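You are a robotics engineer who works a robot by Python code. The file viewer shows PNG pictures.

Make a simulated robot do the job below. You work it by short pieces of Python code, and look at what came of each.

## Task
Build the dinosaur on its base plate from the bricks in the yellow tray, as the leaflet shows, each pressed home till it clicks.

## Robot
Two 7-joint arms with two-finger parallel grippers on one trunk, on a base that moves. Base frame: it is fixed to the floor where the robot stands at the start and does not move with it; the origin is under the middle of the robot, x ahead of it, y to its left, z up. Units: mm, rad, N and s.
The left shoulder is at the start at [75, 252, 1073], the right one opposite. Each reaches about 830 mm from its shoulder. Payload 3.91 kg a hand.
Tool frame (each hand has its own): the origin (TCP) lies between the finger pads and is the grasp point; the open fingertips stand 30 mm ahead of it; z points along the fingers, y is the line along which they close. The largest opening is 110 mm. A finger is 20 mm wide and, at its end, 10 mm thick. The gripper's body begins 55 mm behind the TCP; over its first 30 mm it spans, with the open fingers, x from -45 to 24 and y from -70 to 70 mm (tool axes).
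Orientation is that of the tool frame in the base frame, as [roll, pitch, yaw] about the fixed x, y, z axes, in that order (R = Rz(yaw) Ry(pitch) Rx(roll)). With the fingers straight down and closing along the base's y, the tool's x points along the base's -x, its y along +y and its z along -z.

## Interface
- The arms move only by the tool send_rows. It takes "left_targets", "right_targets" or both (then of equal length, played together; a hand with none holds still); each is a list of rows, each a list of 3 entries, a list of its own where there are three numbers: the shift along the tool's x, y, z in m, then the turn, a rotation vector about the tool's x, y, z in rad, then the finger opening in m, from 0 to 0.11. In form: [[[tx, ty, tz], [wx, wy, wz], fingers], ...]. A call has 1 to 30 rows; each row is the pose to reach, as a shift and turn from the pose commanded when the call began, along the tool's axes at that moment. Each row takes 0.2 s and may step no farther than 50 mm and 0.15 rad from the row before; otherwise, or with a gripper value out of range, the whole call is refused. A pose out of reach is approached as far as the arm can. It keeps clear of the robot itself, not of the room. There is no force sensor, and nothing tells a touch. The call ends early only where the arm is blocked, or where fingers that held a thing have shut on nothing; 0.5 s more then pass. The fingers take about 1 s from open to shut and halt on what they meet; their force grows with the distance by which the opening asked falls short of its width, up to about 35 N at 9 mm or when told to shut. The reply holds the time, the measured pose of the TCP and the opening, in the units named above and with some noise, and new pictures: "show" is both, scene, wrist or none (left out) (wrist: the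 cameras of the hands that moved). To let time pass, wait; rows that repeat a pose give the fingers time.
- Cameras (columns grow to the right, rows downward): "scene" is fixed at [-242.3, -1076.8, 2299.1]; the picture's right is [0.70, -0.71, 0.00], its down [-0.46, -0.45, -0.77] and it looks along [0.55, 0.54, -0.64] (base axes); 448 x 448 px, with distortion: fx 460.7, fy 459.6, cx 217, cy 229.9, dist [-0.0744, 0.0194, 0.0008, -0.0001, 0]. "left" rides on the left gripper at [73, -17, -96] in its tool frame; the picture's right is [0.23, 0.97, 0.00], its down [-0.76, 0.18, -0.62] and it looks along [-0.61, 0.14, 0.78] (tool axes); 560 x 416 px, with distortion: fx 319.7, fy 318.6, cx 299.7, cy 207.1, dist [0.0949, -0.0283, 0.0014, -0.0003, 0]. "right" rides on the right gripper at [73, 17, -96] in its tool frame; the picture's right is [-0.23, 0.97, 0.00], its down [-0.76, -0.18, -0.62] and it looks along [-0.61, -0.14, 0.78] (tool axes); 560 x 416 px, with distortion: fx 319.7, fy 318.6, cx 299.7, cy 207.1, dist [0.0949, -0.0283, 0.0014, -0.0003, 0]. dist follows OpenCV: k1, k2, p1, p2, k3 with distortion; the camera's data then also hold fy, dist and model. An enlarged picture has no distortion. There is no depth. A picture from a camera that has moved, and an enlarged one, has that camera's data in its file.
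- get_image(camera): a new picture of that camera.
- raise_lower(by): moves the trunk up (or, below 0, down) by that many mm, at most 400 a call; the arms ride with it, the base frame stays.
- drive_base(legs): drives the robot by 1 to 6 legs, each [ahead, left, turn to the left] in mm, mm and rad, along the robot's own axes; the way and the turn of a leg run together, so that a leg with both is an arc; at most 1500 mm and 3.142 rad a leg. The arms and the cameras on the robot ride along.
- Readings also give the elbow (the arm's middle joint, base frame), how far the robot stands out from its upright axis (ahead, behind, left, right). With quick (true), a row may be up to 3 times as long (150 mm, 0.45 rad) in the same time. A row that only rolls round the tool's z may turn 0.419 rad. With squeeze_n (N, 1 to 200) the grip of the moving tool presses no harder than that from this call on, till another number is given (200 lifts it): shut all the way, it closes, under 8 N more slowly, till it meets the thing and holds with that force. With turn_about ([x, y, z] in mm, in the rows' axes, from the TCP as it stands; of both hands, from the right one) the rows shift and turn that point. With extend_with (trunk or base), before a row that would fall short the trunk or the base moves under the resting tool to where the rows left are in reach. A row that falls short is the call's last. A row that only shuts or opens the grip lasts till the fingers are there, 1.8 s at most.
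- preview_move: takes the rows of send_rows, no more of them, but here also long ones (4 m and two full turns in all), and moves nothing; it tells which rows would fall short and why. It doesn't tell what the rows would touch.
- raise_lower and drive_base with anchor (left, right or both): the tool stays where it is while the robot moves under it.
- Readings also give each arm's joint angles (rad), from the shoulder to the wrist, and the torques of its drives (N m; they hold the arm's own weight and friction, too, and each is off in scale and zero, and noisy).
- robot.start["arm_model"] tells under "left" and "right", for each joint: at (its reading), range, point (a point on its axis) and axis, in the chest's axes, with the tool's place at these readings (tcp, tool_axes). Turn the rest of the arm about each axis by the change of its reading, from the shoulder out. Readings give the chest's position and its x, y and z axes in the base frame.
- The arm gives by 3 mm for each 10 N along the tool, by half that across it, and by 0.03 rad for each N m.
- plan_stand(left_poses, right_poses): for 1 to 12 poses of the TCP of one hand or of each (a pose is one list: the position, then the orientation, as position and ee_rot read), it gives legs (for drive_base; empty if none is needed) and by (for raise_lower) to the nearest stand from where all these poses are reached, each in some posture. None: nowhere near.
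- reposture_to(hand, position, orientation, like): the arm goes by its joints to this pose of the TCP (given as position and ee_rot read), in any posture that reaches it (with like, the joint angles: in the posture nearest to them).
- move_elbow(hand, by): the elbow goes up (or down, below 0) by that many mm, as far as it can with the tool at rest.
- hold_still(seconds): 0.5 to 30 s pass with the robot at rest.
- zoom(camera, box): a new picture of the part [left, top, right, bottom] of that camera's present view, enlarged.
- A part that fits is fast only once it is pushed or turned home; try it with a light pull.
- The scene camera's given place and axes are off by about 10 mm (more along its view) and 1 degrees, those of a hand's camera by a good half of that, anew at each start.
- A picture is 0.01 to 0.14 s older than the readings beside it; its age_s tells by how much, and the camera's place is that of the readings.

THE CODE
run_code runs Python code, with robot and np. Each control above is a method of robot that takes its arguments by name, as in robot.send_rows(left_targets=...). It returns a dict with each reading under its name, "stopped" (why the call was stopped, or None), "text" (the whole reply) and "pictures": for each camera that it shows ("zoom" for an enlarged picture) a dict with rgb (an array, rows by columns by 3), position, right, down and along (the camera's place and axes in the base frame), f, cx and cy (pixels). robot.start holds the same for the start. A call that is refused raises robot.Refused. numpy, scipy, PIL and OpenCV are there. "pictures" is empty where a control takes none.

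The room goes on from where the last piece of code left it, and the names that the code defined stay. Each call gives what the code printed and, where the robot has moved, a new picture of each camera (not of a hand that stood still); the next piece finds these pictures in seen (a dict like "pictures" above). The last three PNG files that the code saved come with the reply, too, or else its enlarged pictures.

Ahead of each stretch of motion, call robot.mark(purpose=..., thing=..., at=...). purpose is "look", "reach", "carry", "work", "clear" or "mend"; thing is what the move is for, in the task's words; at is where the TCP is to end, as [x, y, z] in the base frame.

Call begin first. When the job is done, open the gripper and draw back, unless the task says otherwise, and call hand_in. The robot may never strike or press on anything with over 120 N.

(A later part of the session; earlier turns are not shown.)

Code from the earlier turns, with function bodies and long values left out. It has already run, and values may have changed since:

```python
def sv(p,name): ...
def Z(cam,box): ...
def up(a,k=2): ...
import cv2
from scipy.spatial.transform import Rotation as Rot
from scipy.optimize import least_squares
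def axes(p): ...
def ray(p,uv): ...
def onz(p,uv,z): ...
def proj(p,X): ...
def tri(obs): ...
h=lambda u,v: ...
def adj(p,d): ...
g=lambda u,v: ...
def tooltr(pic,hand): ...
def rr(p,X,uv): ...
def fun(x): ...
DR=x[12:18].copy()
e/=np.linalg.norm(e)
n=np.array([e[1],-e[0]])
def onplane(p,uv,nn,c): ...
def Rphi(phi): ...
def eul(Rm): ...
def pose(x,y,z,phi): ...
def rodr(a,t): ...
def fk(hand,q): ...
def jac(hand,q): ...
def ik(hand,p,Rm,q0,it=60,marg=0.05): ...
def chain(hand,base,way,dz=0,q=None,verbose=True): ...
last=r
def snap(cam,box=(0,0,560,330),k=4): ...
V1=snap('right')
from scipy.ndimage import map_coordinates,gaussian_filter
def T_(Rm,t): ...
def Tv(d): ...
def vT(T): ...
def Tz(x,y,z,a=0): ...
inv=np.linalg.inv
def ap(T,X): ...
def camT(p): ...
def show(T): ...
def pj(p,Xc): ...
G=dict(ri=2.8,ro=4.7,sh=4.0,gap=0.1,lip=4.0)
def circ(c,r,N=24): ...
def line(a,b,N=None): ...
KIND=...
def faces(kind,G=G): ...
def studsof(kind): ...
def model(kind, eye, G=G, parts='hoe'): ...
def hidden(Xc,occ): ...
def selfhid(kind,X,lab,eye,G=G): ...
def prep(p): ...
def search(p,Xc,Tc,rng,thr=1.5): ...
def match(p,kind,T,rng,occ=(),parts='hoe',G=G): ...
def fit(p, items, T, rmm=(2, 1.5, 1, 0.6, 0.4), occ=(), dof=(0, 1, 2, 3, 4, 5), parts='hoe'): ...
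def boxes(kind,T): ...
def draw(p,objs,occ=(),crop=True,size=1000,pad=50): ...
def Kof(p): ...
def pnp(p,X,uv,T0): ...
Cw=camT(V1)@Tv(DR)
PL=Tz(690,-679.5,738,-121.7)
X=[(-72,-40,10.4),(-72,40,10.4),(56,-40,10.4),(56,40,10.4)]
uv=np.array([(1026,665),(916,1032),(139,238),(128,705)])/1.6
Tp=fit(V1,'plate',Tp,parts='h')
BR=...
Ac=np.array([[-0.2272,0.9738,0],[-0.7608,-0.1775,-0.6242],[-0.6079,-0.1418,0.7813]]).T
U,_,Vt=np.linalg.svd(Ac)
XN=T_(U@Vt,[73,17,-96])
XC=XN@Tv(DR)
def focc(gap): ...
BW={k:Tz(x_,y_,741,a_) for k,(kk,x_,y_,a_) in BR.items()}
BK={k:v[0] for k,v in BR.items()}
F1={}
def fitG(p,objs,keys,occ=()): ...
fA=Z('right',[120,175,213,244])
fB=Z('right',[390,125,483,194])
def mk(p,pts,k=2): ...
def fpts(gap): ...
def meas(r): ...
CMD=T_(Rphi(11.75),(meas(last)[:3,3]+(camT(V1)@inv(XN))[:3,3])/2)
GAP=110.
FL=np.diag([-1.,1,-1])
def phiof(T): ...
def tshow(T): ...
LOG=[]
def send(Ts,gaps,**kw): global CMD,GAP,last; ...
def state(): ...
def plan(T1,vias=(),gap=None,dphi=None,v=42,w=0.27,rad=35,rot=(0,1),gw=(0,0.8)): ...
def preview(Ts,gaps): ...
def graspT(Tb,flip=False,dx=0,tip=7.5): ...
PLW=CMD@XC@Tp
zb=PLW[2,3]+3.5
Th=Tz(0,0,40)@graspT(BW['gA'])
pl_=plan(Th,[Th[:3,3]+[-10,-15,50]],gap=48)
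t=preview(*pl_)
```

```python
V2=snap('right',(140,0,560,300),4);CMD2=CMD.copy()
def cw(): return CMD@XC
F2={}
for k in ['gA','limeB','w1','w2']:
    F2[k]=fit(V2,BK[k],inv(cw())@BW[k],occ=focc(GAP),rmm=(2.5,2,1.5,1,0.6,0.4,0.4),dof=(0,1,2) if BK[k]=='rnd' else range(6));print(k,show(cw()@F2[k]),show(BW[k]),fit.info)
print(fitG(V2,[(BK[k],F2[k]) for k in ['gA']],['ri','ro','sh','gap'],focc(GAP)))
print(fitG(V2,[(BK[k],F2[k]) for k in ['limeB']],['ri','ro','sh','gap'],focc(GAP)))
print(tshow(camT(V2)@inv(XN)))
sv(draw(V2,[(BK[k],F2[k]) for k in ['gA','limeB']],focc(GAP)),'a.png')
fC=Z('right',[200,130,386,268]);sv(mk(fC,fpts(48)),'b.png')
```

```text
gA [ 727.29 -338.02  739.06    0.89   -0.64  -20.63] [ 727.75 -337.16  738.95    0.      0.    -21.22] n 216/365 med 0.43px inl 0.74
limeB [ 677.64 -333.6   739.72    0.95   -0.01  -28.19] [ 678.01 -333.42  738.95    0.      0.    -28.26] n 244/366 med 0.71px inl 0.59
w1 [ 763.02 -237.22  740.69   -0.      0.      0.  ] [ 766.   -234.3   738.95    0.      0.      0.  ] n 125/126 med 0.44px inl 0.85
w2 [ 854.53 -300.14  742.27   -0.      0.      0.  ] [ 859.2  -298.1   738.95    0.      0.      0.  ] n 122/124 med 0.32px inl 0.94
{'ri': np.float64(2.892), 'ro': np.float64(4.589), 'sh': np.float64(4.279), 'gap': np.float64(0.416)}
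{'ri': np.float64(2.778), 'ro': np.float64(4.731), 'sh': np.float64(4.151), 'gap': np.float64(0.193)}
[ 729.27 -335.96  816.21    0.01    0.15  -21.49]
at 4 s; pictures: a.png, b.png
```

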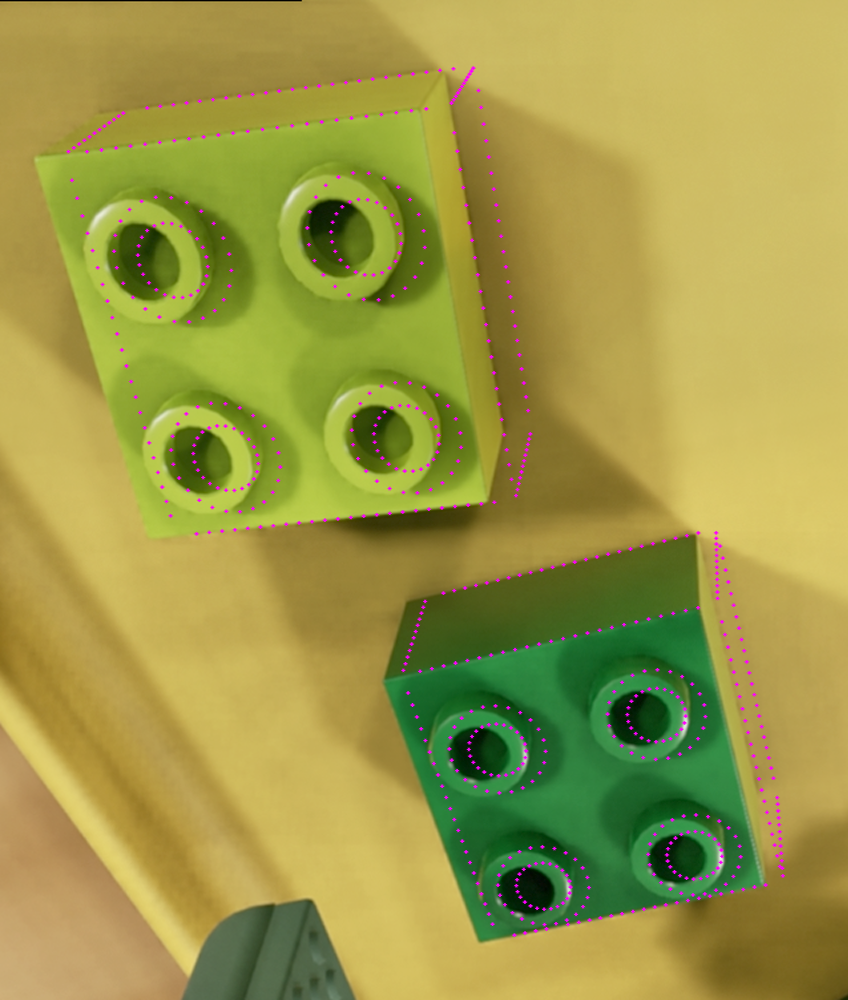

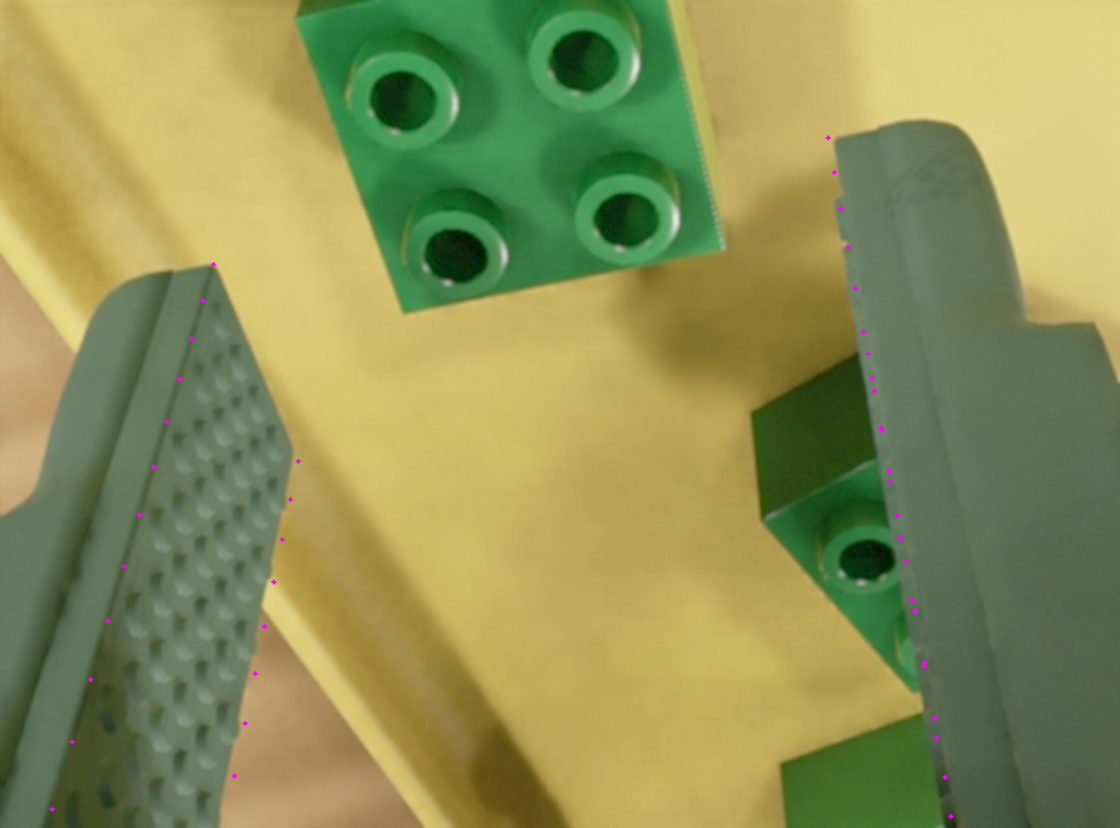

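```python
def grads(p):
    if 'gx' not in p:
        im=gaussian_filter(prep(p),(1.2,1.2,0));p['gy'],p['gx']=np.gradient(im,axis=(0,1))
    return p['gx'],p['gy']
def vispts(items,T,occ,parts='hoe'):
    Xs=[];Ts=[]
    for i,(k,Tr) in enumerate(items):
        TT=T@Tr;eye=inv(TT)[:3,3];X,Tn,lab=model(k,eye,G,parts);Xc=ap(TT,X)
        oc=list(occ)+[bx for j,(k2,T2) in enumerate(items) if j!=i for bx in boxes(k2,T@T2)]
        v=~hidden(Xc,oc)&~selfhid(k,X,lab,eye)&(Xc[:,2]>10);Xs.append(Xc[v]);Ts.append((Tn@TT[:3,:3].T)[v])
    return np.vstack(Xs),np.vstack(Ts)
def coarse(p,items,T,occ=(),rng=5,step=0.4,dzs=(-2,0,2),yaws=(0,),parts='hoe'):
    if isinstance(items,str):items=[(items,np.eye(4))]
    gx,gy=grads(p);Hh,Ww=gx.shape[:2];best=(-1,None)
    gs=np.arange(-rng,rng+.01,step);SH=np.array([(a,b,0) for a in gs for b in gs])
    for yw in yaws:
      for dz in dzs:
        T1=T@Tz(0,0,0,yw);Xc,Tc=vispts(items,T1,occ,parts);u=pj(p,Xc);k=(u[:,0]>0)&(u[:,0]<Ww)&(u[:,1]>0)&(u[:,1]<Hh);Xc=Xc[k];Tc=Tc[k]
        if len(Xc)>500:k=np.random.RandomState(0).choice(len(Xc),500,False);Xc=Xc[k];Tc=Tc[k]
        c=Xc.mean(0);off=c/np.linalg.norm(c)*dz
        t=pj(p,Xc+Tc*0.1)-pj(p,Xc);t/=np.linalg.norm(t,axis=1)[:,None]
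        sh=SH@T1[:3,:3].T+off;U=np.rint(pj(p,(Xc[None]+sh[:,None]).reshape(-1,3))).astype(int).reshape(len(sh),-1,2)
        ix=np.clip(U[...,0],0,Ww-1);iy=np.clip(U[...,1],0,Hh-1)
        gm=np.linalg.norm(gx[iy,ix]*t[None,:,1,None]-gy[iy,ix]*t[None,:,0,None],axis=2);sc=(gm/(gm+4)).mean(1);i=sc.argmax()
        if sc[i]>best[0]:T2=T1.copy();T2[:3,3]+=sh[i];best=(sc[i],T2)
    return best[1]
def locate(p,items,T,occ=(),rng=5,dof=range(6),yaws=(0,),parts='hoe'):
    T=coarse(p,items,T,occ,rng,yaws=yaws,parts=parts);return fit(p,items,T,(1,0.7,0.5,0.4,0.3,0.3),occ,dof,parts)
for k in ['gA','limeB','w1','w2']:
    F2[k]=locate(V2,BK[k],inv(cw())@BW[k],occ=focc(GAP),dof=(0,1,2) if BK[k]=='rnd' else range(6));print(k,show(cw()@F2[k]),show(BW[k]),fit.info)
print(fitG(V2,[(BK[k],F2[k]) for k in ['gA']],['ri','ro','sh','gap'],focc(GAP)))
print(fitG(V2,[(BK[k],F2[k]) for k in ['limeB']],['ri','ro','sh','gap'],focc(GAP)))
sv(draw(V2,[(BK[k],F2[k]) for k in ['gA','limeB']],focc(GAP)),'a.png')
```

```text
gA [ 726.4  -339.99  739.32   -0.02   -0.61  -20.97] [ 727.75 -337.16  738.95    0.      0.    -21.22] n 360/365 med 0.27px inl 0.94
limeB [ 676.34 -336.09  739.72   -0.04   -0.24  -28.4 ] [ 678.01 -333.42  738.95    0.      0.    -28.26] n 366/366 med 0.43px inl 0.86
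w1 [ 762.92 -237.27  740.83   -0.      0.      0.  ] [ 766.   -234.3   738.95    0.      0.      0.  ] n 124/126 med 0.44px inl 0.89
w2 [ 854.53 -300.14  742.27   -0.      0.      0.  ] [ 859.2  -298.1   738.95    0.      0.      0.  ] n 122/124 med 0.32px inl 0.94
{'ri': np.float64(2.876), 'ro': np.float64(4.657), 'sh': np.float64(4.323), 'gap': np.float64(0.266)}
{'ri': np.float64(2.893), 'ro': np.float64(4.661), 'sh': np.float64(3.913), 'gap': np.float64(0.285)}
at 4 s; pictures: a.png
```

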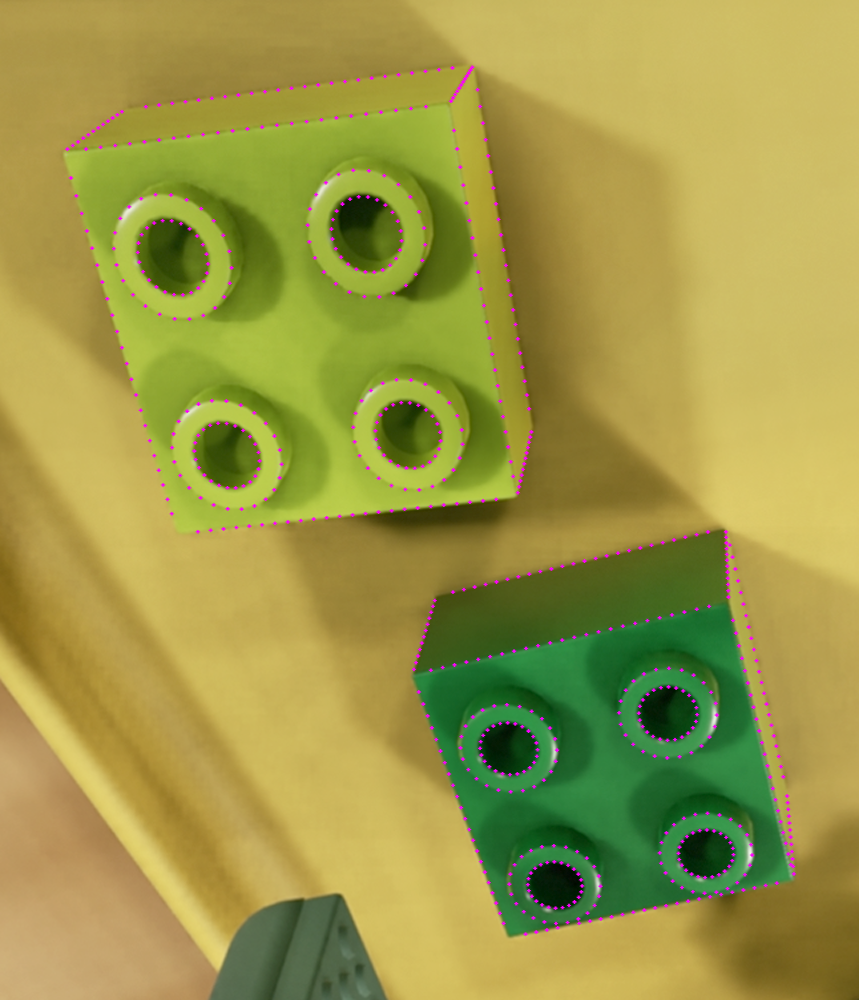

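```python
G.update(sh=4.2,ri=2.85,ro=4.68)
BW['gA']=cw()@F2['gA'];BW['limeB']=cw()@F2['limeB'];BW['w1']=cw()@F2['w1']
def grab(Tg):
    Ts,gs=plan(Tg,v=20);return send(Ts+[Tg],gs+[0.])
Tg=graspT(BW['gA']);grab(Tg)
def near(): return snap('right',(190,40,400,260),5)
V3=near();H3=locate(V3,'b22',inv(cw())@BW['gA'],occ=focc(31),rng=3);print(show(cw()@H3),'in tool',show(T_(FL,[0,0,0])@XC@H3),fit.info)
sv(draw(V3,[('b22',H3)],focc(31),pad=200),'a.png')
```

```text
t 5.4 rows 3 stopped None cmd [ 726.3  -339.95  776.82    0.      0.    -20.97] meas-cmd [0.3 2.3 2.3] [ 0.09  0.11 -0.2 ] gap 30.7
[ 726.29 -340.23  739.17    0.22   -0.81  -21.03] in tool [  0.09  -0.27 -37.65   0.22  -0.81  -0.06] n 285/286 med 0.37px inl 0.85
at 5 s; pictures: scene, right, a.png
```

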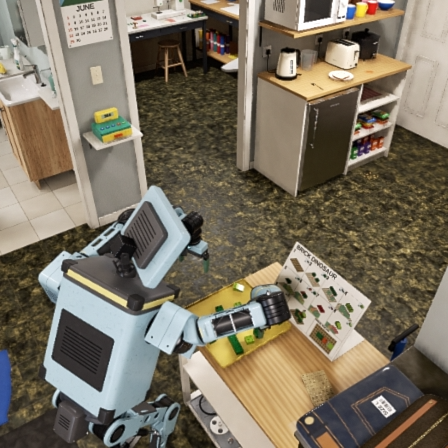

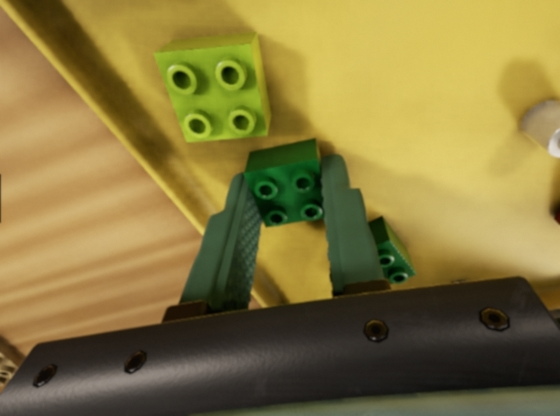

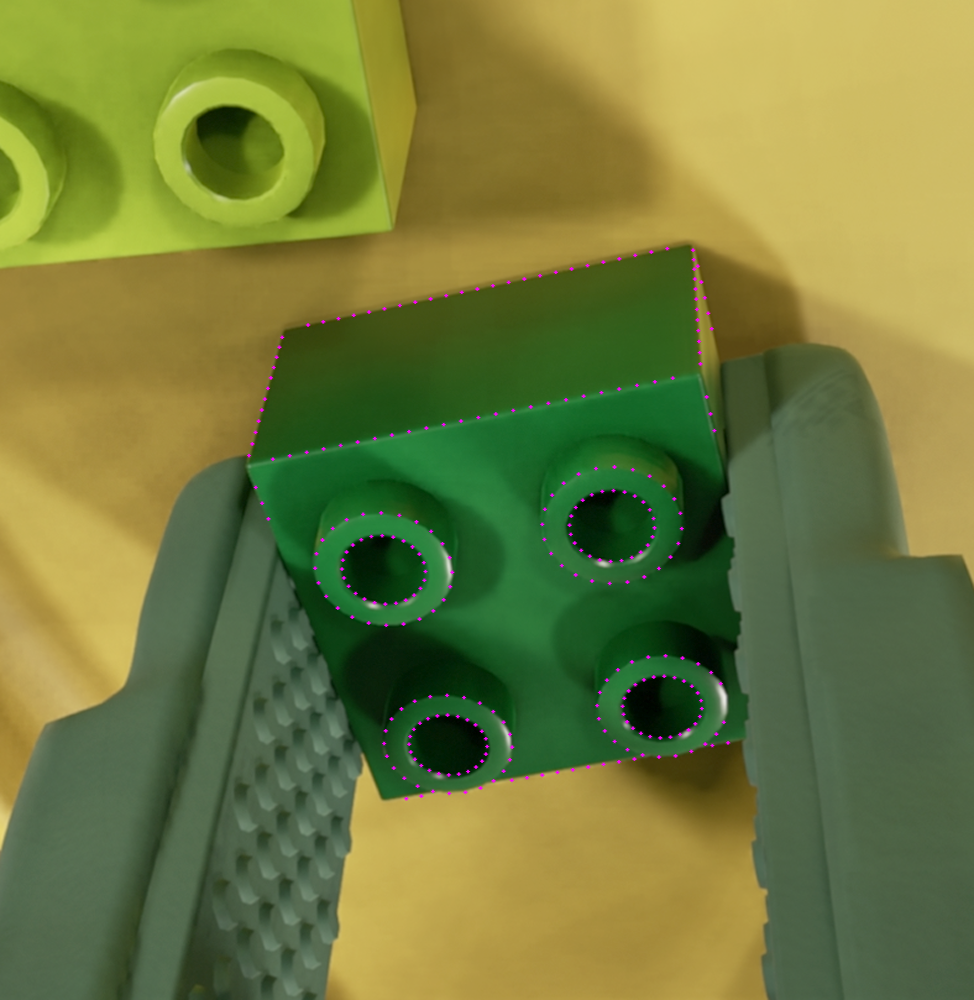

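```python
def flat(T): return Tz(*T[:3,3],np.degrees(np.arctan2(T[1,0],T[0,0])))
def flatT(T): return T_(Rphi(phiof(T)),T[:3,3])
PLW=flat(PLW)
BUILT=[('plate',np.eye(4))]
def carry(name,Trel,Hc,hov=14,lift=55,over=35,dphi=None,go=True,vias=None):
    Hn=XC@Hc;Tt=flatT(PLW@Trel@inv(Hn));Tt[:3,3]=(PLW@Trel)[:3,3]-Tt[:3,:3]@Hn[:3,3];Th=Tz(0,0,hov)@Tt
    z=max(CMD[2,3]+lift,Th[2,3]+over)
    pl_=plan(Th,vias or [np.r_[CMD[:2,3],max(CMD[2,3]+lift,z-25)],np.r_[Th[:2,3],z]],dphi=dphi,rot=(0.1,0.9));t=preview(*pl_)
    if 'would fall short' not in t and go:
        robot.mark(purpose='carry',thing=name,at=Tt[:3,3].tolist());send(*pl_);state()
REL=Tz(-16,0,6.4,180);HC=H3;KD='b22'
carry('dark green 2x2 brick (rear leg)',REL,HC)
```

```text
every row is in reach
Traceback (most recent call last):
  File "code21", line 13, in <module>
    carry('dark green 2x2 brick (rear leg)',REL,HC)
    ~~~~~^^^^^^^^^^^^^^^^^^^^^^^^^^^^^^^^^^^^^^^^^^
  File "code21", line 11, in carry
    robot.mark(purpose='carry',thing=name,at=Tt[:3,3].tolist());send(*pl_);state()
                                                                ~~~~^^^^^^
  File "code17", line 16, in send
    r=robot.send_rows(right_targets=rows,**kw);last=r;CMD=Ts[-1].copy();GAP=gaps[-1];LOG.append((CMD.copy(),r))
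Refused: row 3 steps farther than a row can; nothing moved
at 5 s; pictures: scene
```

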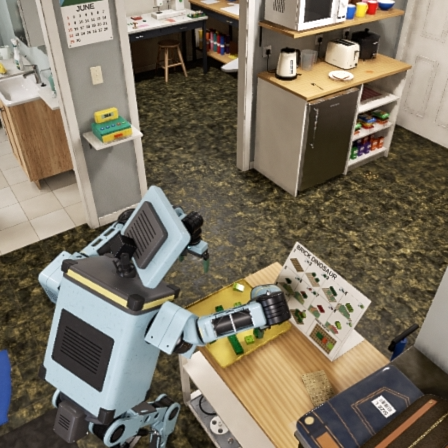

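```python
def plan(T1,vias=(),gap=None,dphi=None,v=45,w=0.147,rad=35,rot=(0,0),gw=(0,0.8)):
    # rot: mm of path at start / end without turning
    pts=[CMD[:3,3]]+[np.array(a,float) for a in vias]+[T1[:3,3]];D=[pts[0]]
    for i in range(1,len(pts)-1):
        a,b,c=pts[i-1:i+2];la,lc=np.linalg.norm(a-b),np.linalg.norm(c-b)
        A=b+(a-b)*min(rad/la,0.5);C=b+(c-b)*min(rad/lc,0.5 if i<len(pts)-2 else 0.7)
        D+=[(1-t)**2*A+2*t*(1-t)*b+t*t*C for t in np.linspace(0,1,12)]
    D=np.array(D+[pts[-1]]);sl=np.r_[0,np.cumsum(np.linalg.norm(np.diff(D,axis=0),axis=1)+1e-9)];Ln=sl[-1]
    d0=(phiof(T1)-phiof(CMD)+180)%360-180
    if dphi is not None:d0+=360*round((dphi-d0)/360)
    Rz=lambda a:Rot.from_euler('z',np.radians(a)).as_matrix()
    rest=Rot.from_matrix((Rz(d0)@CMD[:3,:3]).T@T1[:3,:3]).as_rotvec()
    for N in range(2,31):
        m=min(2.5,N/2);vel=np.minimum(1,np.minimum(np.arange(N)+0.7,N-np.arange(N)-0.3)/m);s=np.cumsum(vel)/vel.sum()
        wv=((s*Ln>rot[0])&(np.r_[0,s[:-1]]*Ln<Ln-rot[1])).astype(float);ii=np.nonzero(wv)[0]
        if len(ii)==0:continue
        wv[ii[[0,-1]]]=0.6;sr=np.cumsum(wv)/wv.sum()
        if np.diff(np.r_[0,s]).max()*Ln<=v and np.diff(np.r_[0,sr]).max()*abs(np.radians(d0))<=w:break
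    Ts=[T_(Rz(d0*b)@CMD[:3,:3]@Rot.from_rotvec(rest*b).as_matrix(),[np.interp(a*Ln,sl,D[:,j]) for j in range(3)]) for a,b in zip(s,sr)]
    gap=GAP if gap is None else gap
    return Ts,list(GAP+(gap-GAP)*np.clip((s-gw[0])/(gw[1]-gw[0]),0,1))
def carry(name,Trel,Hc,hov=14,lift=60,over=35,dphi=None,go=True,vias=None):
    Hn=XC@Hc;Tt=flatT(PLW@Trel@inv(Hn));Tt[:3,3]=(PLW@Trel)[:3,3]-Tt[:3,:3]@Hn[:3,3];Th=Tz(0,0,hov)@Tt
    z=max(CMD[2,3]+lift,Th[2,3]+over)
    pl_=plan(Th,vias or [np.r_[CMD[:2,3],max(CMD[2,3]+lift,z-25)],np.r_[Th[:2,3],z]],dphi=dphi,rot=(30,15));t=preview(*pl_)
    if 'would fall short' not in t and go:
        robot.mark(purpose='carry',thing=name,at=Tt[:3,3].tolist());send(*pl_);state()
carry('dark green 2x2 brick (rear leg)',REL,HC)
```

```text
every row is in reach
t 8.6 rows 13 stopped None cmd [ 702.45 -664.6   793.5     0.      0.     58.85] meas-cmd [-1.3 -3.1 -1.3] [-0.15 -0.    0.21] gap 30.7
q [0.208, 1.325, 0.363, 1.414, 1.344, -1.545, -1.061] elbow uvz [ 514. -536.  999.] chest [259.5, -66.2, 1083.8] tau [6.81, 17.34, 7.18, 0.86, -0.09, -0.11, 0.15]
at 9 s; pictures: scene, right
```

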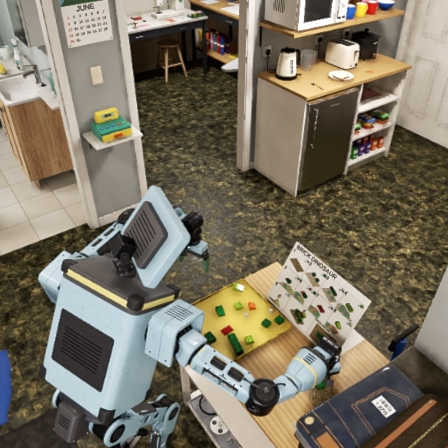

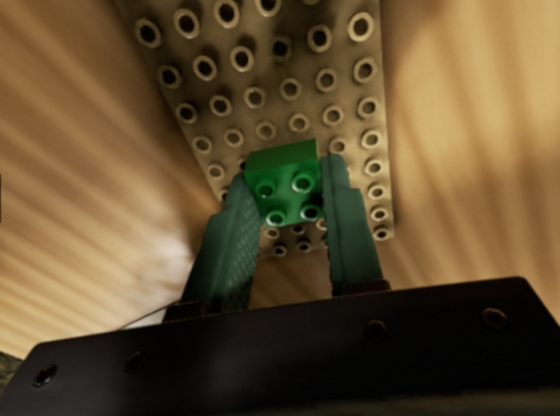

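```python
def look(box=(120,0,430,275),k=4,rng=5,hr=1.5,parts='hoe',pic=True):
    global V,HC,TP,PLW
    V=snap('right',box,k);gp=last['right_finger_gap'];oc=focc(gp)
    HC=locate(V,KD,HC,oc,rng=hr,dof=range(5) if KD=='rnd' else range(6));print('held in tool',show(T_(FL,[0,0,0])@XC@HC),fit.info)
    nx,ny,hh=KIND[KD];hb=[(HC,(-nx*8-.5,-ny*8-.5,0),(nx*8+.5,ny*8+.5,hh+3))] if KD[0]!='s' else boxes(KD,HC)
    TP=locate(V,BUILT,inv(cw())@PLW,oc+hb,rng=rng,parts=parts);print('plate',show(cw()@TP),fit.info)
    E=inv(TP@REL)@HC;print('held rel. target',show(E))
    if pic:sv(draw(V,[(k_,TP@T) for k_,T in BUILT]+[(KD,HC)],oc,crop=False,size=1100),'a.png')
    return E
E=look();V4=V;TP4=TP.copy();CMD4=CMD.copy();print(tshow(camT(V)@inv(XN)))
sv(up(Z('scene',[260,320,380,440])),'b.png')
```

```text
held in tool [  0.21  -0.36 -37.56   0.03  -0.92  -0.21] n 283/285 med 0.45px inl 0.85
plate [ 695.35 -674.94  737.78    0.04    0.05 -121.17] n 1651/2166 med 0.38px inl 0.91
held rel. target [-3.24 -1.09 11.74  0.07 -0.87 -0.19]
[ 700.22 -667.93  792.69    0.09    0.07   58.64]
at 9 s; pictures: a.png, b.png
```

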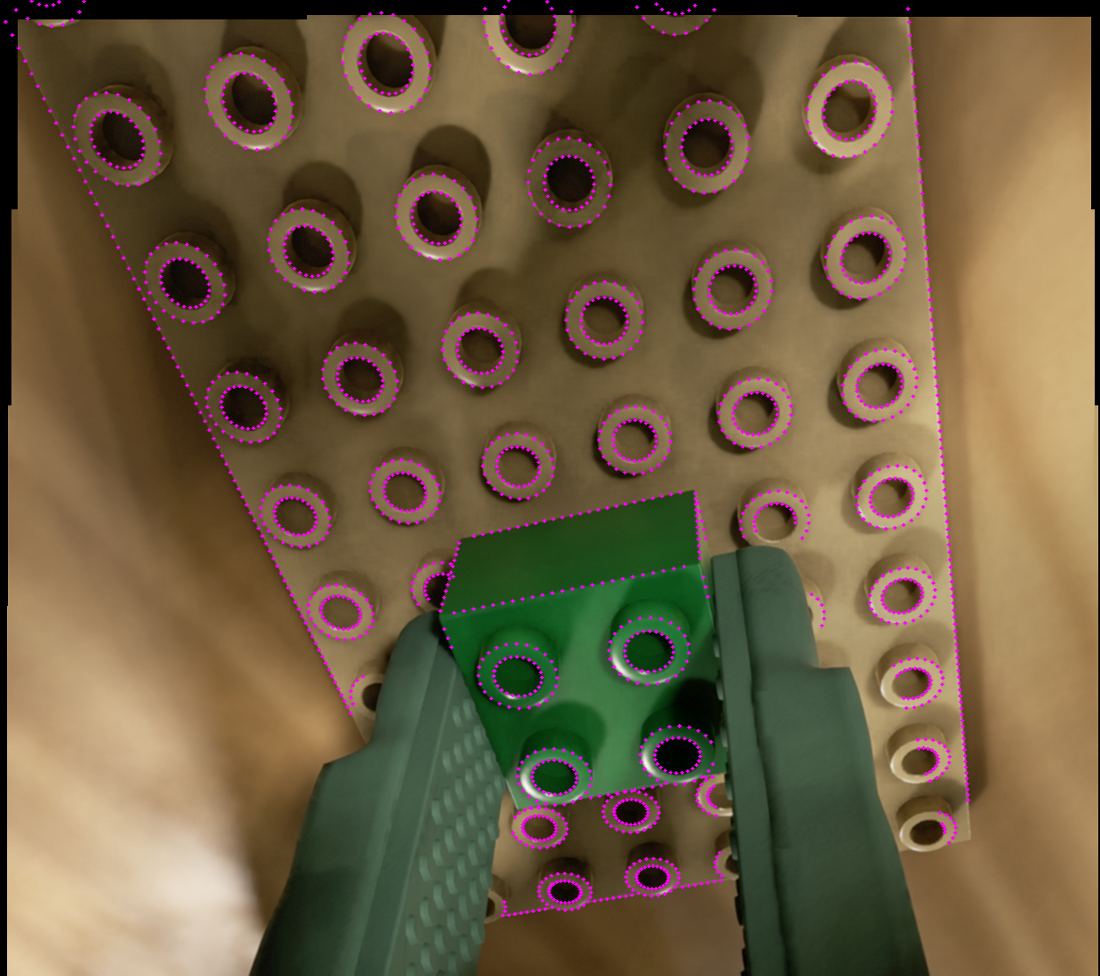

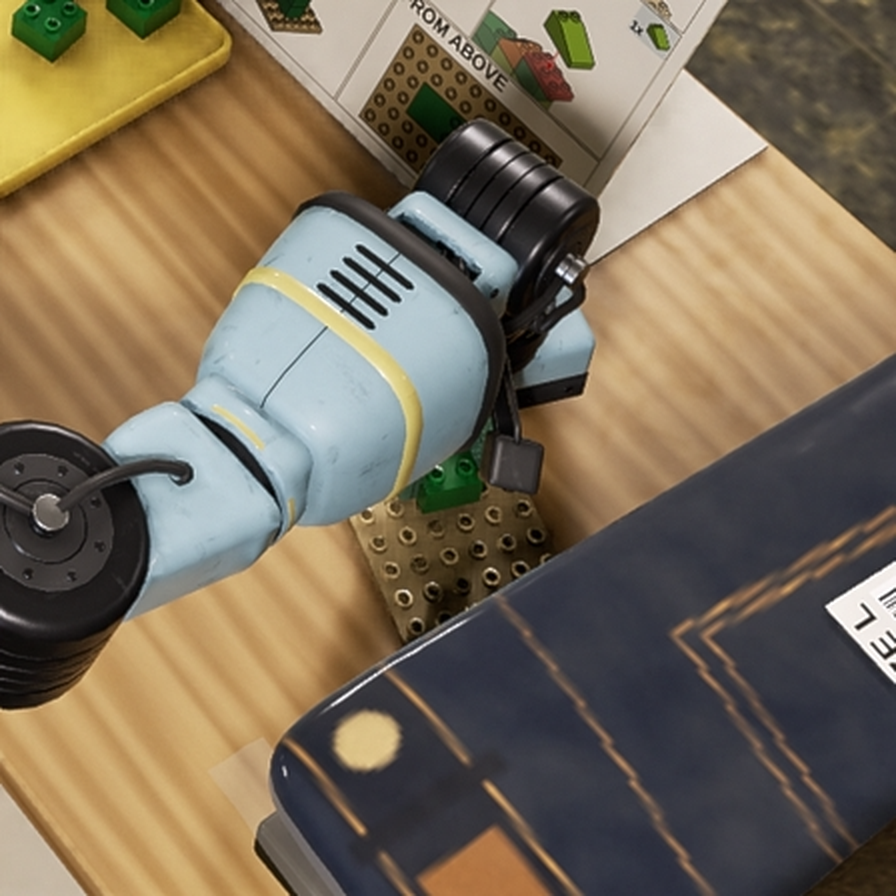

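```python
def fitG2(obs,dof):
    ms=[match(p,k,T,4,oc) for p,k,T,oc in obs]
    def f(x):
        G2=dict(G);G2.update(zip(['ri','ro','sh','gap'],x[:4]));res=[]
        for i,((p,k,T,oc),m) in enumerate(zip(obs,ms)):
            X,_,_=model(k,m['eye'],G2);X=X.copy();X[:,2]+=x[4]*(X[:,2]<0.01);d=np.zeros(6);d[dof]=x[5+len(dof)*i:][:len(dof)];d*=[1,1,1,.03,.03,.03]
            res.append(((pj(p,ap(T@Tv(d),X))-m['q'])*m['n']).sum(1)[m['ok']])
        return np.r_[np.concatenate(res),x[4]*0.01]
    s=least_squares(f,np.r_[[G[k] for k in ['ri','ro','sh','gap']],0,np.zeros(len(dof)*len(obs))],loss='cauchy',f_scale=0.7);print(s.x[:5],np.median(np.abs(s.fun)),s.x[5:].reshape(len(obs),-1))
fl=lambda C,T:inv(C@XC)@flat(C@XC@T)
C3=LOG[1][0]
obs=[(V2,'b22',fl(CMD2,F2['gA']),focc(48)),(V2,'b22',fl(CMD2,F2['limeB']),focc(48)),(V3,'b22',fl(C3,H3),focc(31)),(V4,'b22',fl(CMD4,HC),focc(31))]
obs=[(p,k,fit(p,k,T,(0.5,0.4,0.3),oc,(0,1,2,5)),oc) for p,k,T,oc in obs]
fitG2(obs,[0,1,2,5]);fitG2(obs,[0,1,2,3,4,5])
fitG2([(V4,'plate',TP4,focc(31)+boxes('b22',HC))],[0,1,2,3,4,5]);fitG2([(V1,'plate',Tp,[])],[0,1,2,3,4,5])
sv(up(Z('right',[235,132,335,232])),'a.png')
```

```text
[2.89 4.65 4.2  0.26 0.63] 0.33954944068149034 [[-0.43  0.14  0.76  0.01]
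 [-0.18  0.17  0.61  0.01]
 [-0.22  0.08  0.29  0.01]
 [-0.19  0.05  0.24 -0.04]]
[2.9  4.65 4.26 0.26 0.22] 0.27897011992095067 [[-0.12  0.08  0.42 -0.   -0.21  0.02]
 [-0.08  0.15  0.42  0.05 -0.11  0.02]
 [ 0.27  0.12 -0.13  0.19 -0.31  0.12]
 [ 0.26  0.01  0.02  0.04 -0.44 -0.02]]
[ 2.9   4.65  4.16  0.17 -0.  ] 0.30977874460648613 [[-0.03  0.01 -0.02 -0.01  0.01  0.  ]]
[2.78 4.68 4.2  0.16 0.5 ] 0.21010465150010502 [[-0.08 -0.14 -0.08 -0.01  0.03  0.  ]]
at 9 s; pictures: a.png
```

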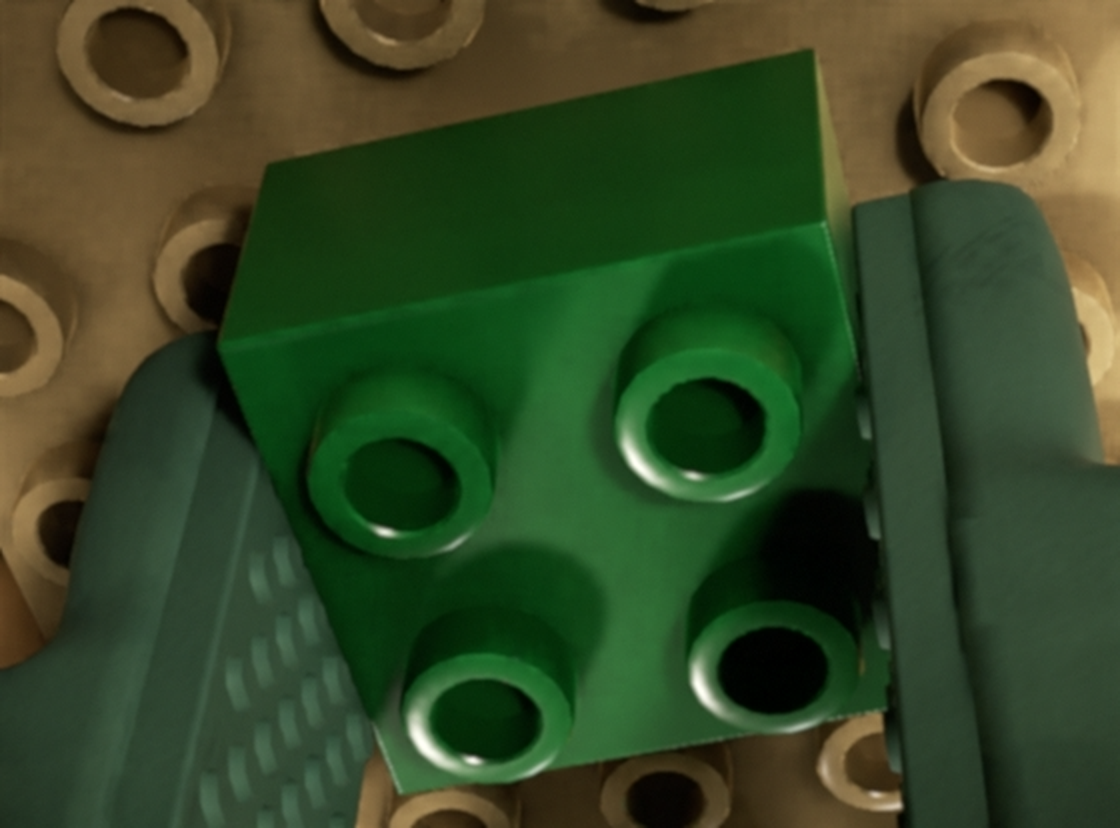

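```python
G.update(sh=4.25,ri=2.89,ro=4.66,gap=0.26)
def refit():
    global HC,TP
    oc=focc(last['right_finger_gap']);HC=fit(V,KD,HC,(0.4,0.3),oc);print(show(inv(TP@REL)@HC))
refit()
def seatT(tilt=0.0):
    global PLW
    PLW=flat(cw()@TP);Tg=cw()@TP@REL;Tb=cw()@HC
    rv=Rot.from_matrix(Tg[:3,:3]@Tb[:3,:3].T).as_rotvec();rv[:2]*=tilt
    if KD=='rnd':rv[2]=0
    Rm=Rot.from_rotvec(rv).as_matrix()@CMD[:3,:3]
    return T_(Rm,Tg[:3,3]-Rm@(XC@HC)[:3,3])
TS=seatT();print(tshow(TS))
def zs_(zs,gap=0.):return send([Tz(0,0,z)@TS for z in zs],[gap]*len(zs))
zs_([8,5.5,3,1,0]);state();E=look(rng=2)
```

```text
[-3.41 -1.08 11.96 -0.02 -0.91 -0.29]
[ 703.3  -661.12  781.54    0.      0.     59.14]
t 9.7 rows 5 stopped None cmd [ 703.3  -661.12  781.54    0.      0.     59.14] meas-cmd [-0.7 -2.5  3.6] [-0.03  0.06 -0.08] gap 30.7
q [0.236, 1.33, 0.304, 1.414, 1.349, -1.517, -1.054] elbow uvz [ 513. -537.  998.] chest [258.3, -65.7, 1085.4] tau [7.2, 16.42, 5.69, 0.59, 0.0, 0.33, 0.12]
held in tool [  0.07  -0.37 -37.38  -0.07  -0.94  -0.34] n 283/285 med 0.34px inl 0.85
plate [ 694.45 -675.95  736.03   -0.87   -0.59 -121.2 ] n 924/2216 med 1.04px inl 0.56
held rel. target [ 1.25 -0.13  1.91 -0.94 -1.52  0.03]
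at 10 s; pictures: scene, right, a.png
```

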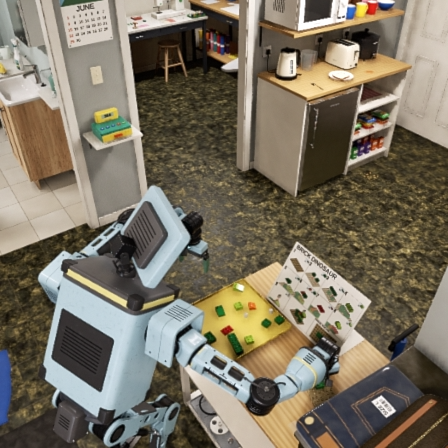

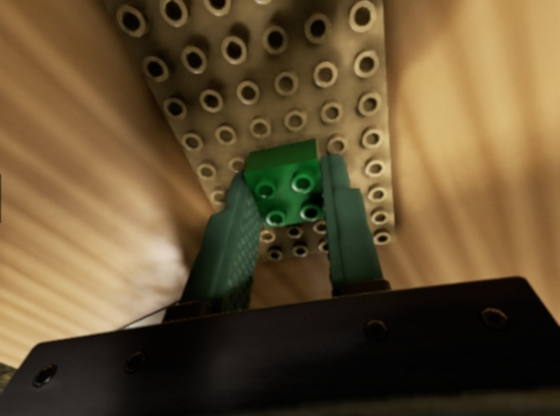

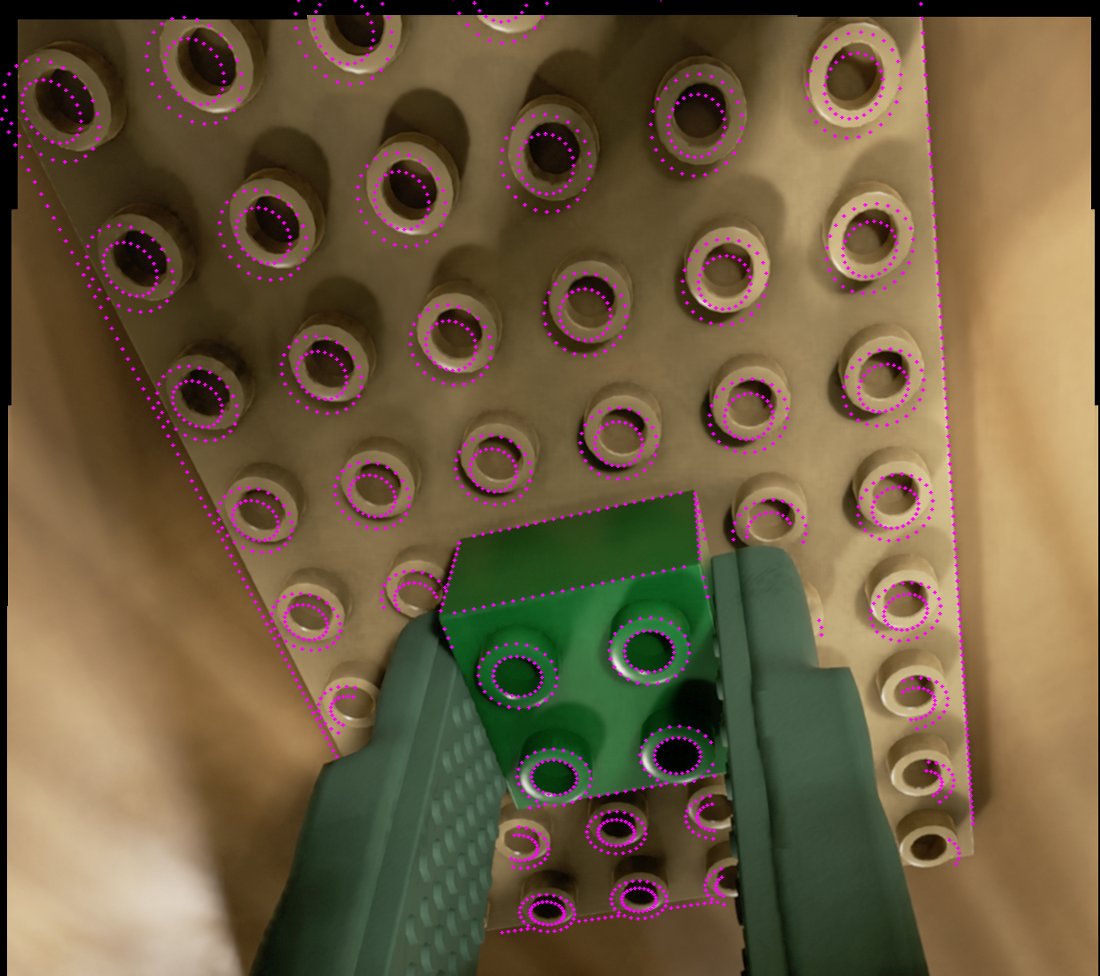

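```python
def locate(p,items,T,occ=(),rng=5,dof=range(6),yaws=(0,),parts='hoe',dzs=(-2,0,2)):
    T=coarse(p,items,T,occ,rng,yaws=yaws,parts=parts,dzs=dzs);return fit(p,items,T,(1,0.7,0.5,0.4,0.3,0.3),occ,dof,parts)
def look(box=(120,0,430,275),k=4,rng=5,hr=1.5,parts='hoe',pic=True,new=True,zguess=None):
    global V,HC,TP,PLW
    if new:V=snap('right',box,k)
    gp=last['right_finger_gap'];oc=focc(gp)
    HC=locate(V,KD,HC,oc,rng=hr,dof=range(5) if KD=='rnd' else range(6));print('held in tool',show(T_(FL,[0,0,0])@XC@HC),fit.info)
    nx,ny,hh=KIND[KD];hb=[(HC,(-nx*8-.5,-ny*8-.5,0),(nx*8+.5,ny*8+.5,hh+3))] if KD[0]!='s' else boxes(KD,HC)
    T0=inv(cw())@PLW
    if zguess is not None:T0=T0@Tz(0,0,(inv(T0@REL)@HC)[2,3]-zguess)
    TP=locate(V,BUILT,T0,oc+hb,rng=rng,parts=parts,dzs=np.arange(-4.5,4.6,1.5));print('plate',show(cw()@TP),fit.info)
    E=inv(TP@REL)@HC;print('held rel. target',show(E))
    if pic:sv(draw(V,[(k_,TP@T) for k_,T in BUILT]+[(KD,HC)],oc,crop=False,size=900),'a.png')
    return E
E=look(new=False,zguess=3)
```

```text
held in tool [  0.07  -0.37 -37.38  -0.07  -0.94  -0.34] n 283/285 med 0.34px inl 0.85
plate [ 694.   -675.97  733.71    0.04    0.12 -121.35] n 1648/2222 med 0.41px inl 0.90
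held rel. target [ 1.61 -0.59  4.01 -0.03 -0.82  0.16]
at 10 s; pictures: a.png
```

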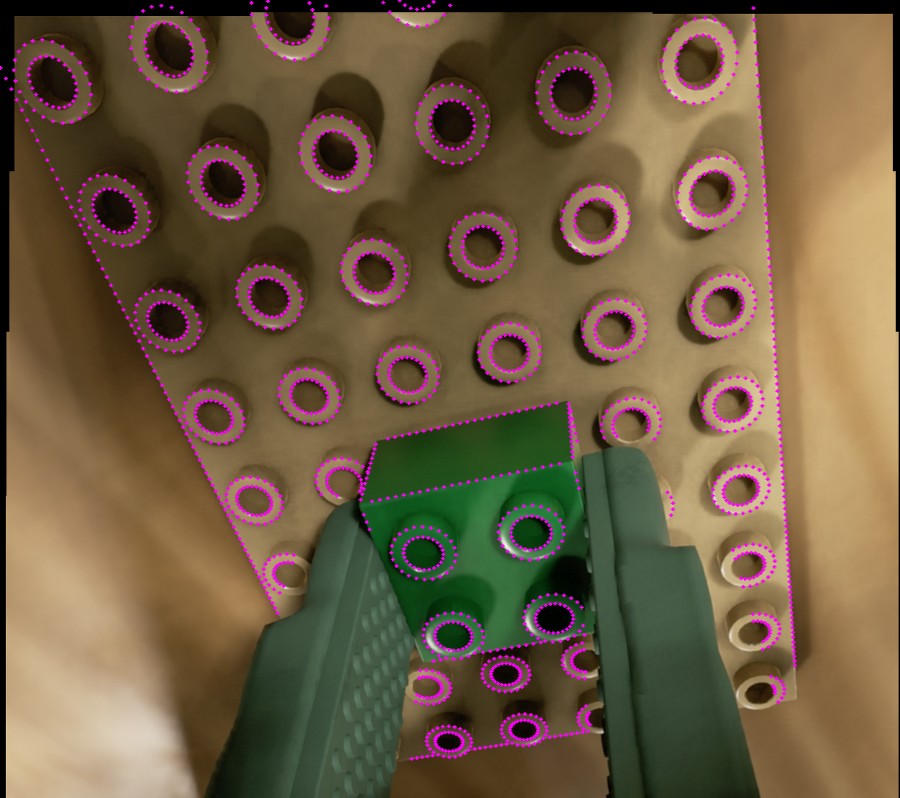

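```python
def nudge(dx,dy,dyaw=0):
    global TS
    Rb=(PLW@REL)[:3,:3];TS=TS.copy();TS[:3,3]+=Rb@[dx,dy,0];TS[:3,:3]=Tz(0,0,0,dyaw)[:3,:3]@TS[:3,:3]
nudge(-1.3,0.5);zs_([5,5.3]);E=look(zguess=5,pic=False)
```

```text
t 10.4 rows 2 stopped None cmd [ 702.2  -661.97  786.84    0.      0.     59.14] meas-cmd [-1.6 -2.   1.3] [-0.09 -0.06 -0.08] gap 30.7
held in tool [  0.07  -0.35 -37.39  -0.04  -0.93  -0.3 ] n 284/285 med 0.37px inl 0.83
plate [ 694.15 -676.13  734.9     0.06    0.02 -121.35] n 1646/2191 med 0.42px inl 0.90
held rel. target [ 0.36  0.12  8.15  0.02 -0.91  0.19]
at 10 s; pictures: scene, right, 165_zoom.png, 166_zoom.png, 167_zoom.png
```

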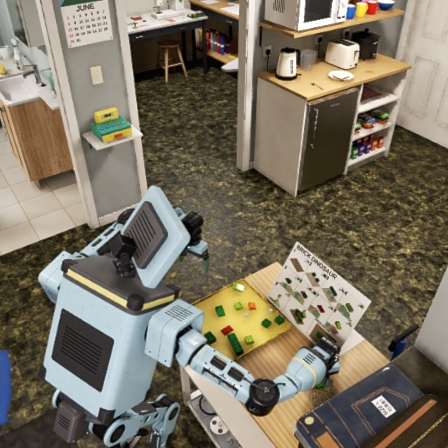

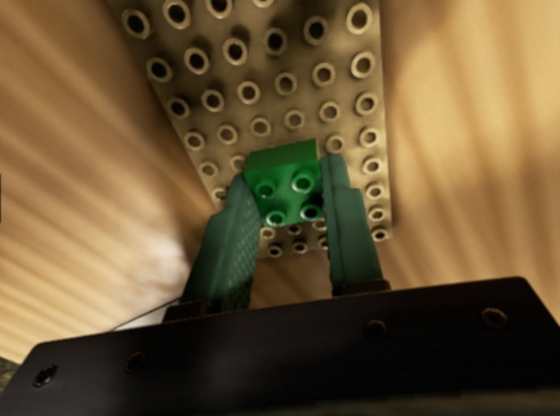

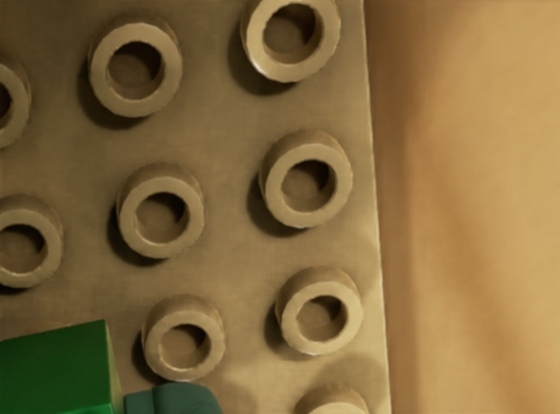

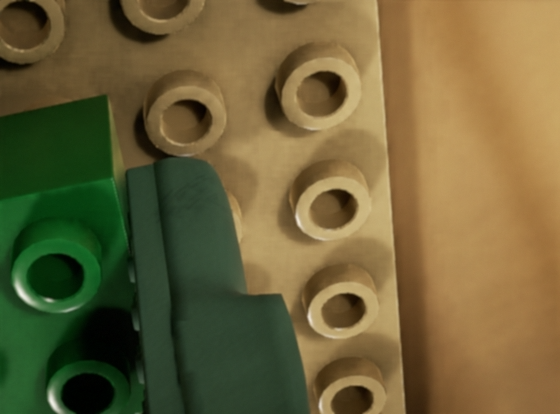

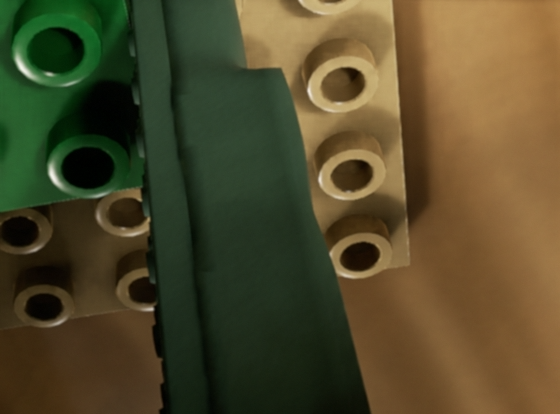

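```python
TS=seatT();robot.mark(purpose='work',thing='dark green 2x2 brick (rear leg)',at=TS[:3,3].tolist())
zs_([6,4,2,0,-3,-6]);state();E=look(zguess=1)
```

```text
t 11.9 rows 6 stopped None cmd [ 702.13 -662.34  772.69    0.      0.     58.95] meas-cmd [-0.4 -1.8 11. ] [0.61 0.23 0.36] gap 30.7
q [0.229, 1.325, 0.311, 1.417, 1.337, -1.511, -1.044] elbow uvz [ 513. -533.  994.] chest [256.7, -64.7, 1085.1] tau [3.01, 10.32, 2.43, 0.53, 0.56, 1.06, 0.09]
held in tool [  0.06  -0.32 -37.37  -0.02  -0.94  -0.29] n 281/284 med 0.33px inl 0.84
plate [ 694.47 -676.83  724.98   -0.6     0.32 -121.  ] n 1662/2208 med 0.41px inl 0.89
held rel. target [ 0.48  0.68  3.84 -0.63 -0.62 -0.34]
at 12 s; pictures: scene, right, a.png
```

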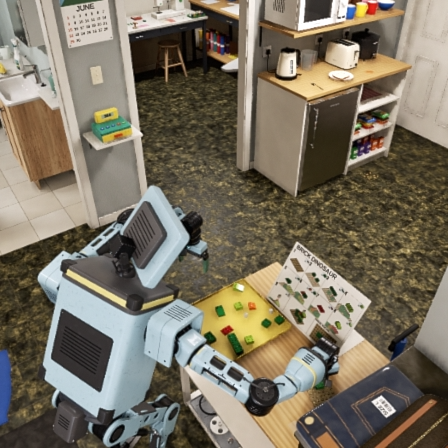

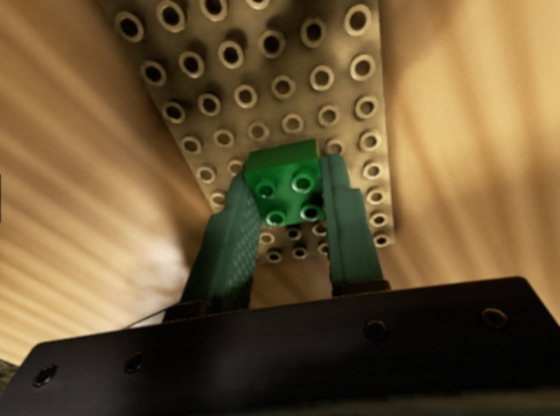

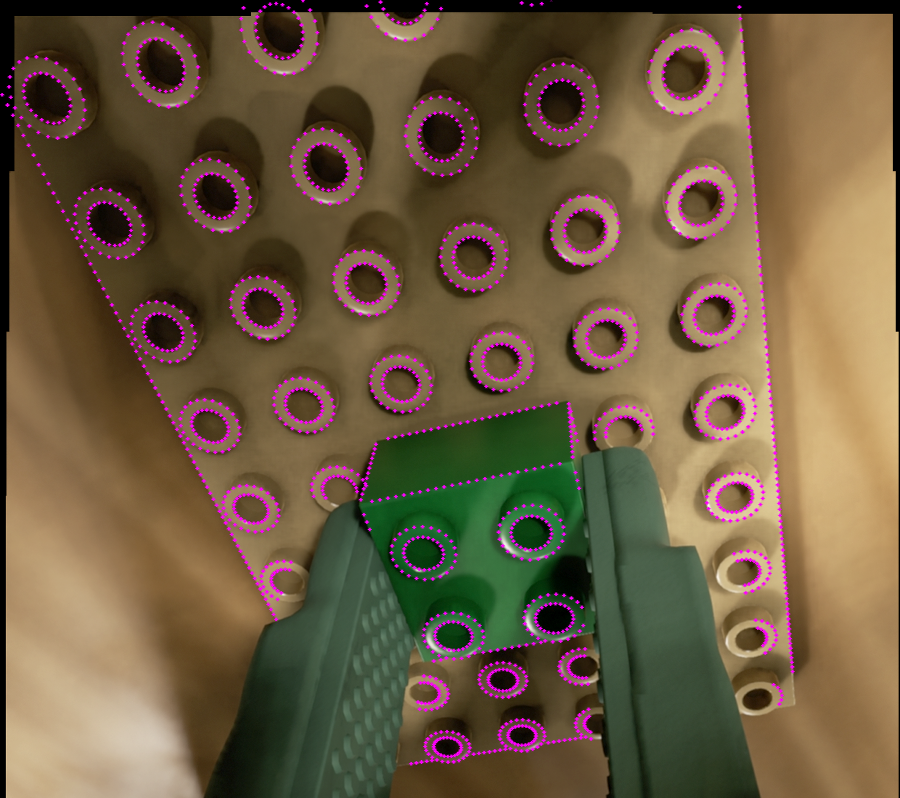

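```python
def wrench(r,r0):
    q=np.array(r['right_joint angles']);_,_,_,J=jac('right',q);CR=np.array(r['chest axes']).T
    dt=np.array(r['right_joint torques'])-np.array(r0['right_joint torques']);w=1/np.array([.5,.5,.3,.3,.1,.1,.1])
    A=np.c_[(CR@J[:3]).T/1000,(CR@J[3:]).T]*w[:,None];A=np.vstack([A,np.c_[np.zeros((3,3)),np.eye(3)/0.3]])
    f=np.linalg.lstsq(A,np.r_[-dt*w,0,0,0],rcond=None)[0];Rb=(PLW@REL)[:3,:3];return np.r_[Rb.T@f[:3],Rb.T@f[3:]]
for C,r in LOG[2:]:print(r['right_joint angles'],r['right_joint torques'],wrench(r,LOG[4][1]),r['chest position'])
sv(up(Z('scene',[300,370,340,410])),'a.png')
```

```text
[0.208, 1.325, 0.363, 1.414, 1.344, -1.545, -1.061] [6.81, 17.34, 7.18, 0.86, -0.09, -0.11, 0.15] [ 0.03 -1.5   0.24  0.31 -0.06  0.05] [259.5, -66.2, 1083.8]
[0.236, 1.33, 0.304, 1.414, 1.349, -1.517, -1.054] [7.2, 16.42, 5.69, 0.59, 0.0, 0.33, 0.12] [-1.78  1.58  4.91  0.08 -0.12  0.03] [258.3, -65.7, 1085.4]
[0.218, 1.326, 0.339, 1.419, 1.347, -1.532, -1.058] [8.08, 18.08, 6.8, 0.44, 0.02, -0.11, 0.08] [0. 0. 0. 0. 0. 0.] [258.6, -65.9, 1085.3]
[0.229, 1.325, 0.311, 1.417, 1.337, -1.511, -1.044] [3.01, 10.32, 2.43, 0.53, 0.56, 1.06, 0.09] [-4.55  2.86 19.    0.21  0.19  0.01] [256.7, -64.7, 1085.1]
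at 12 s; pictures: a.png
```

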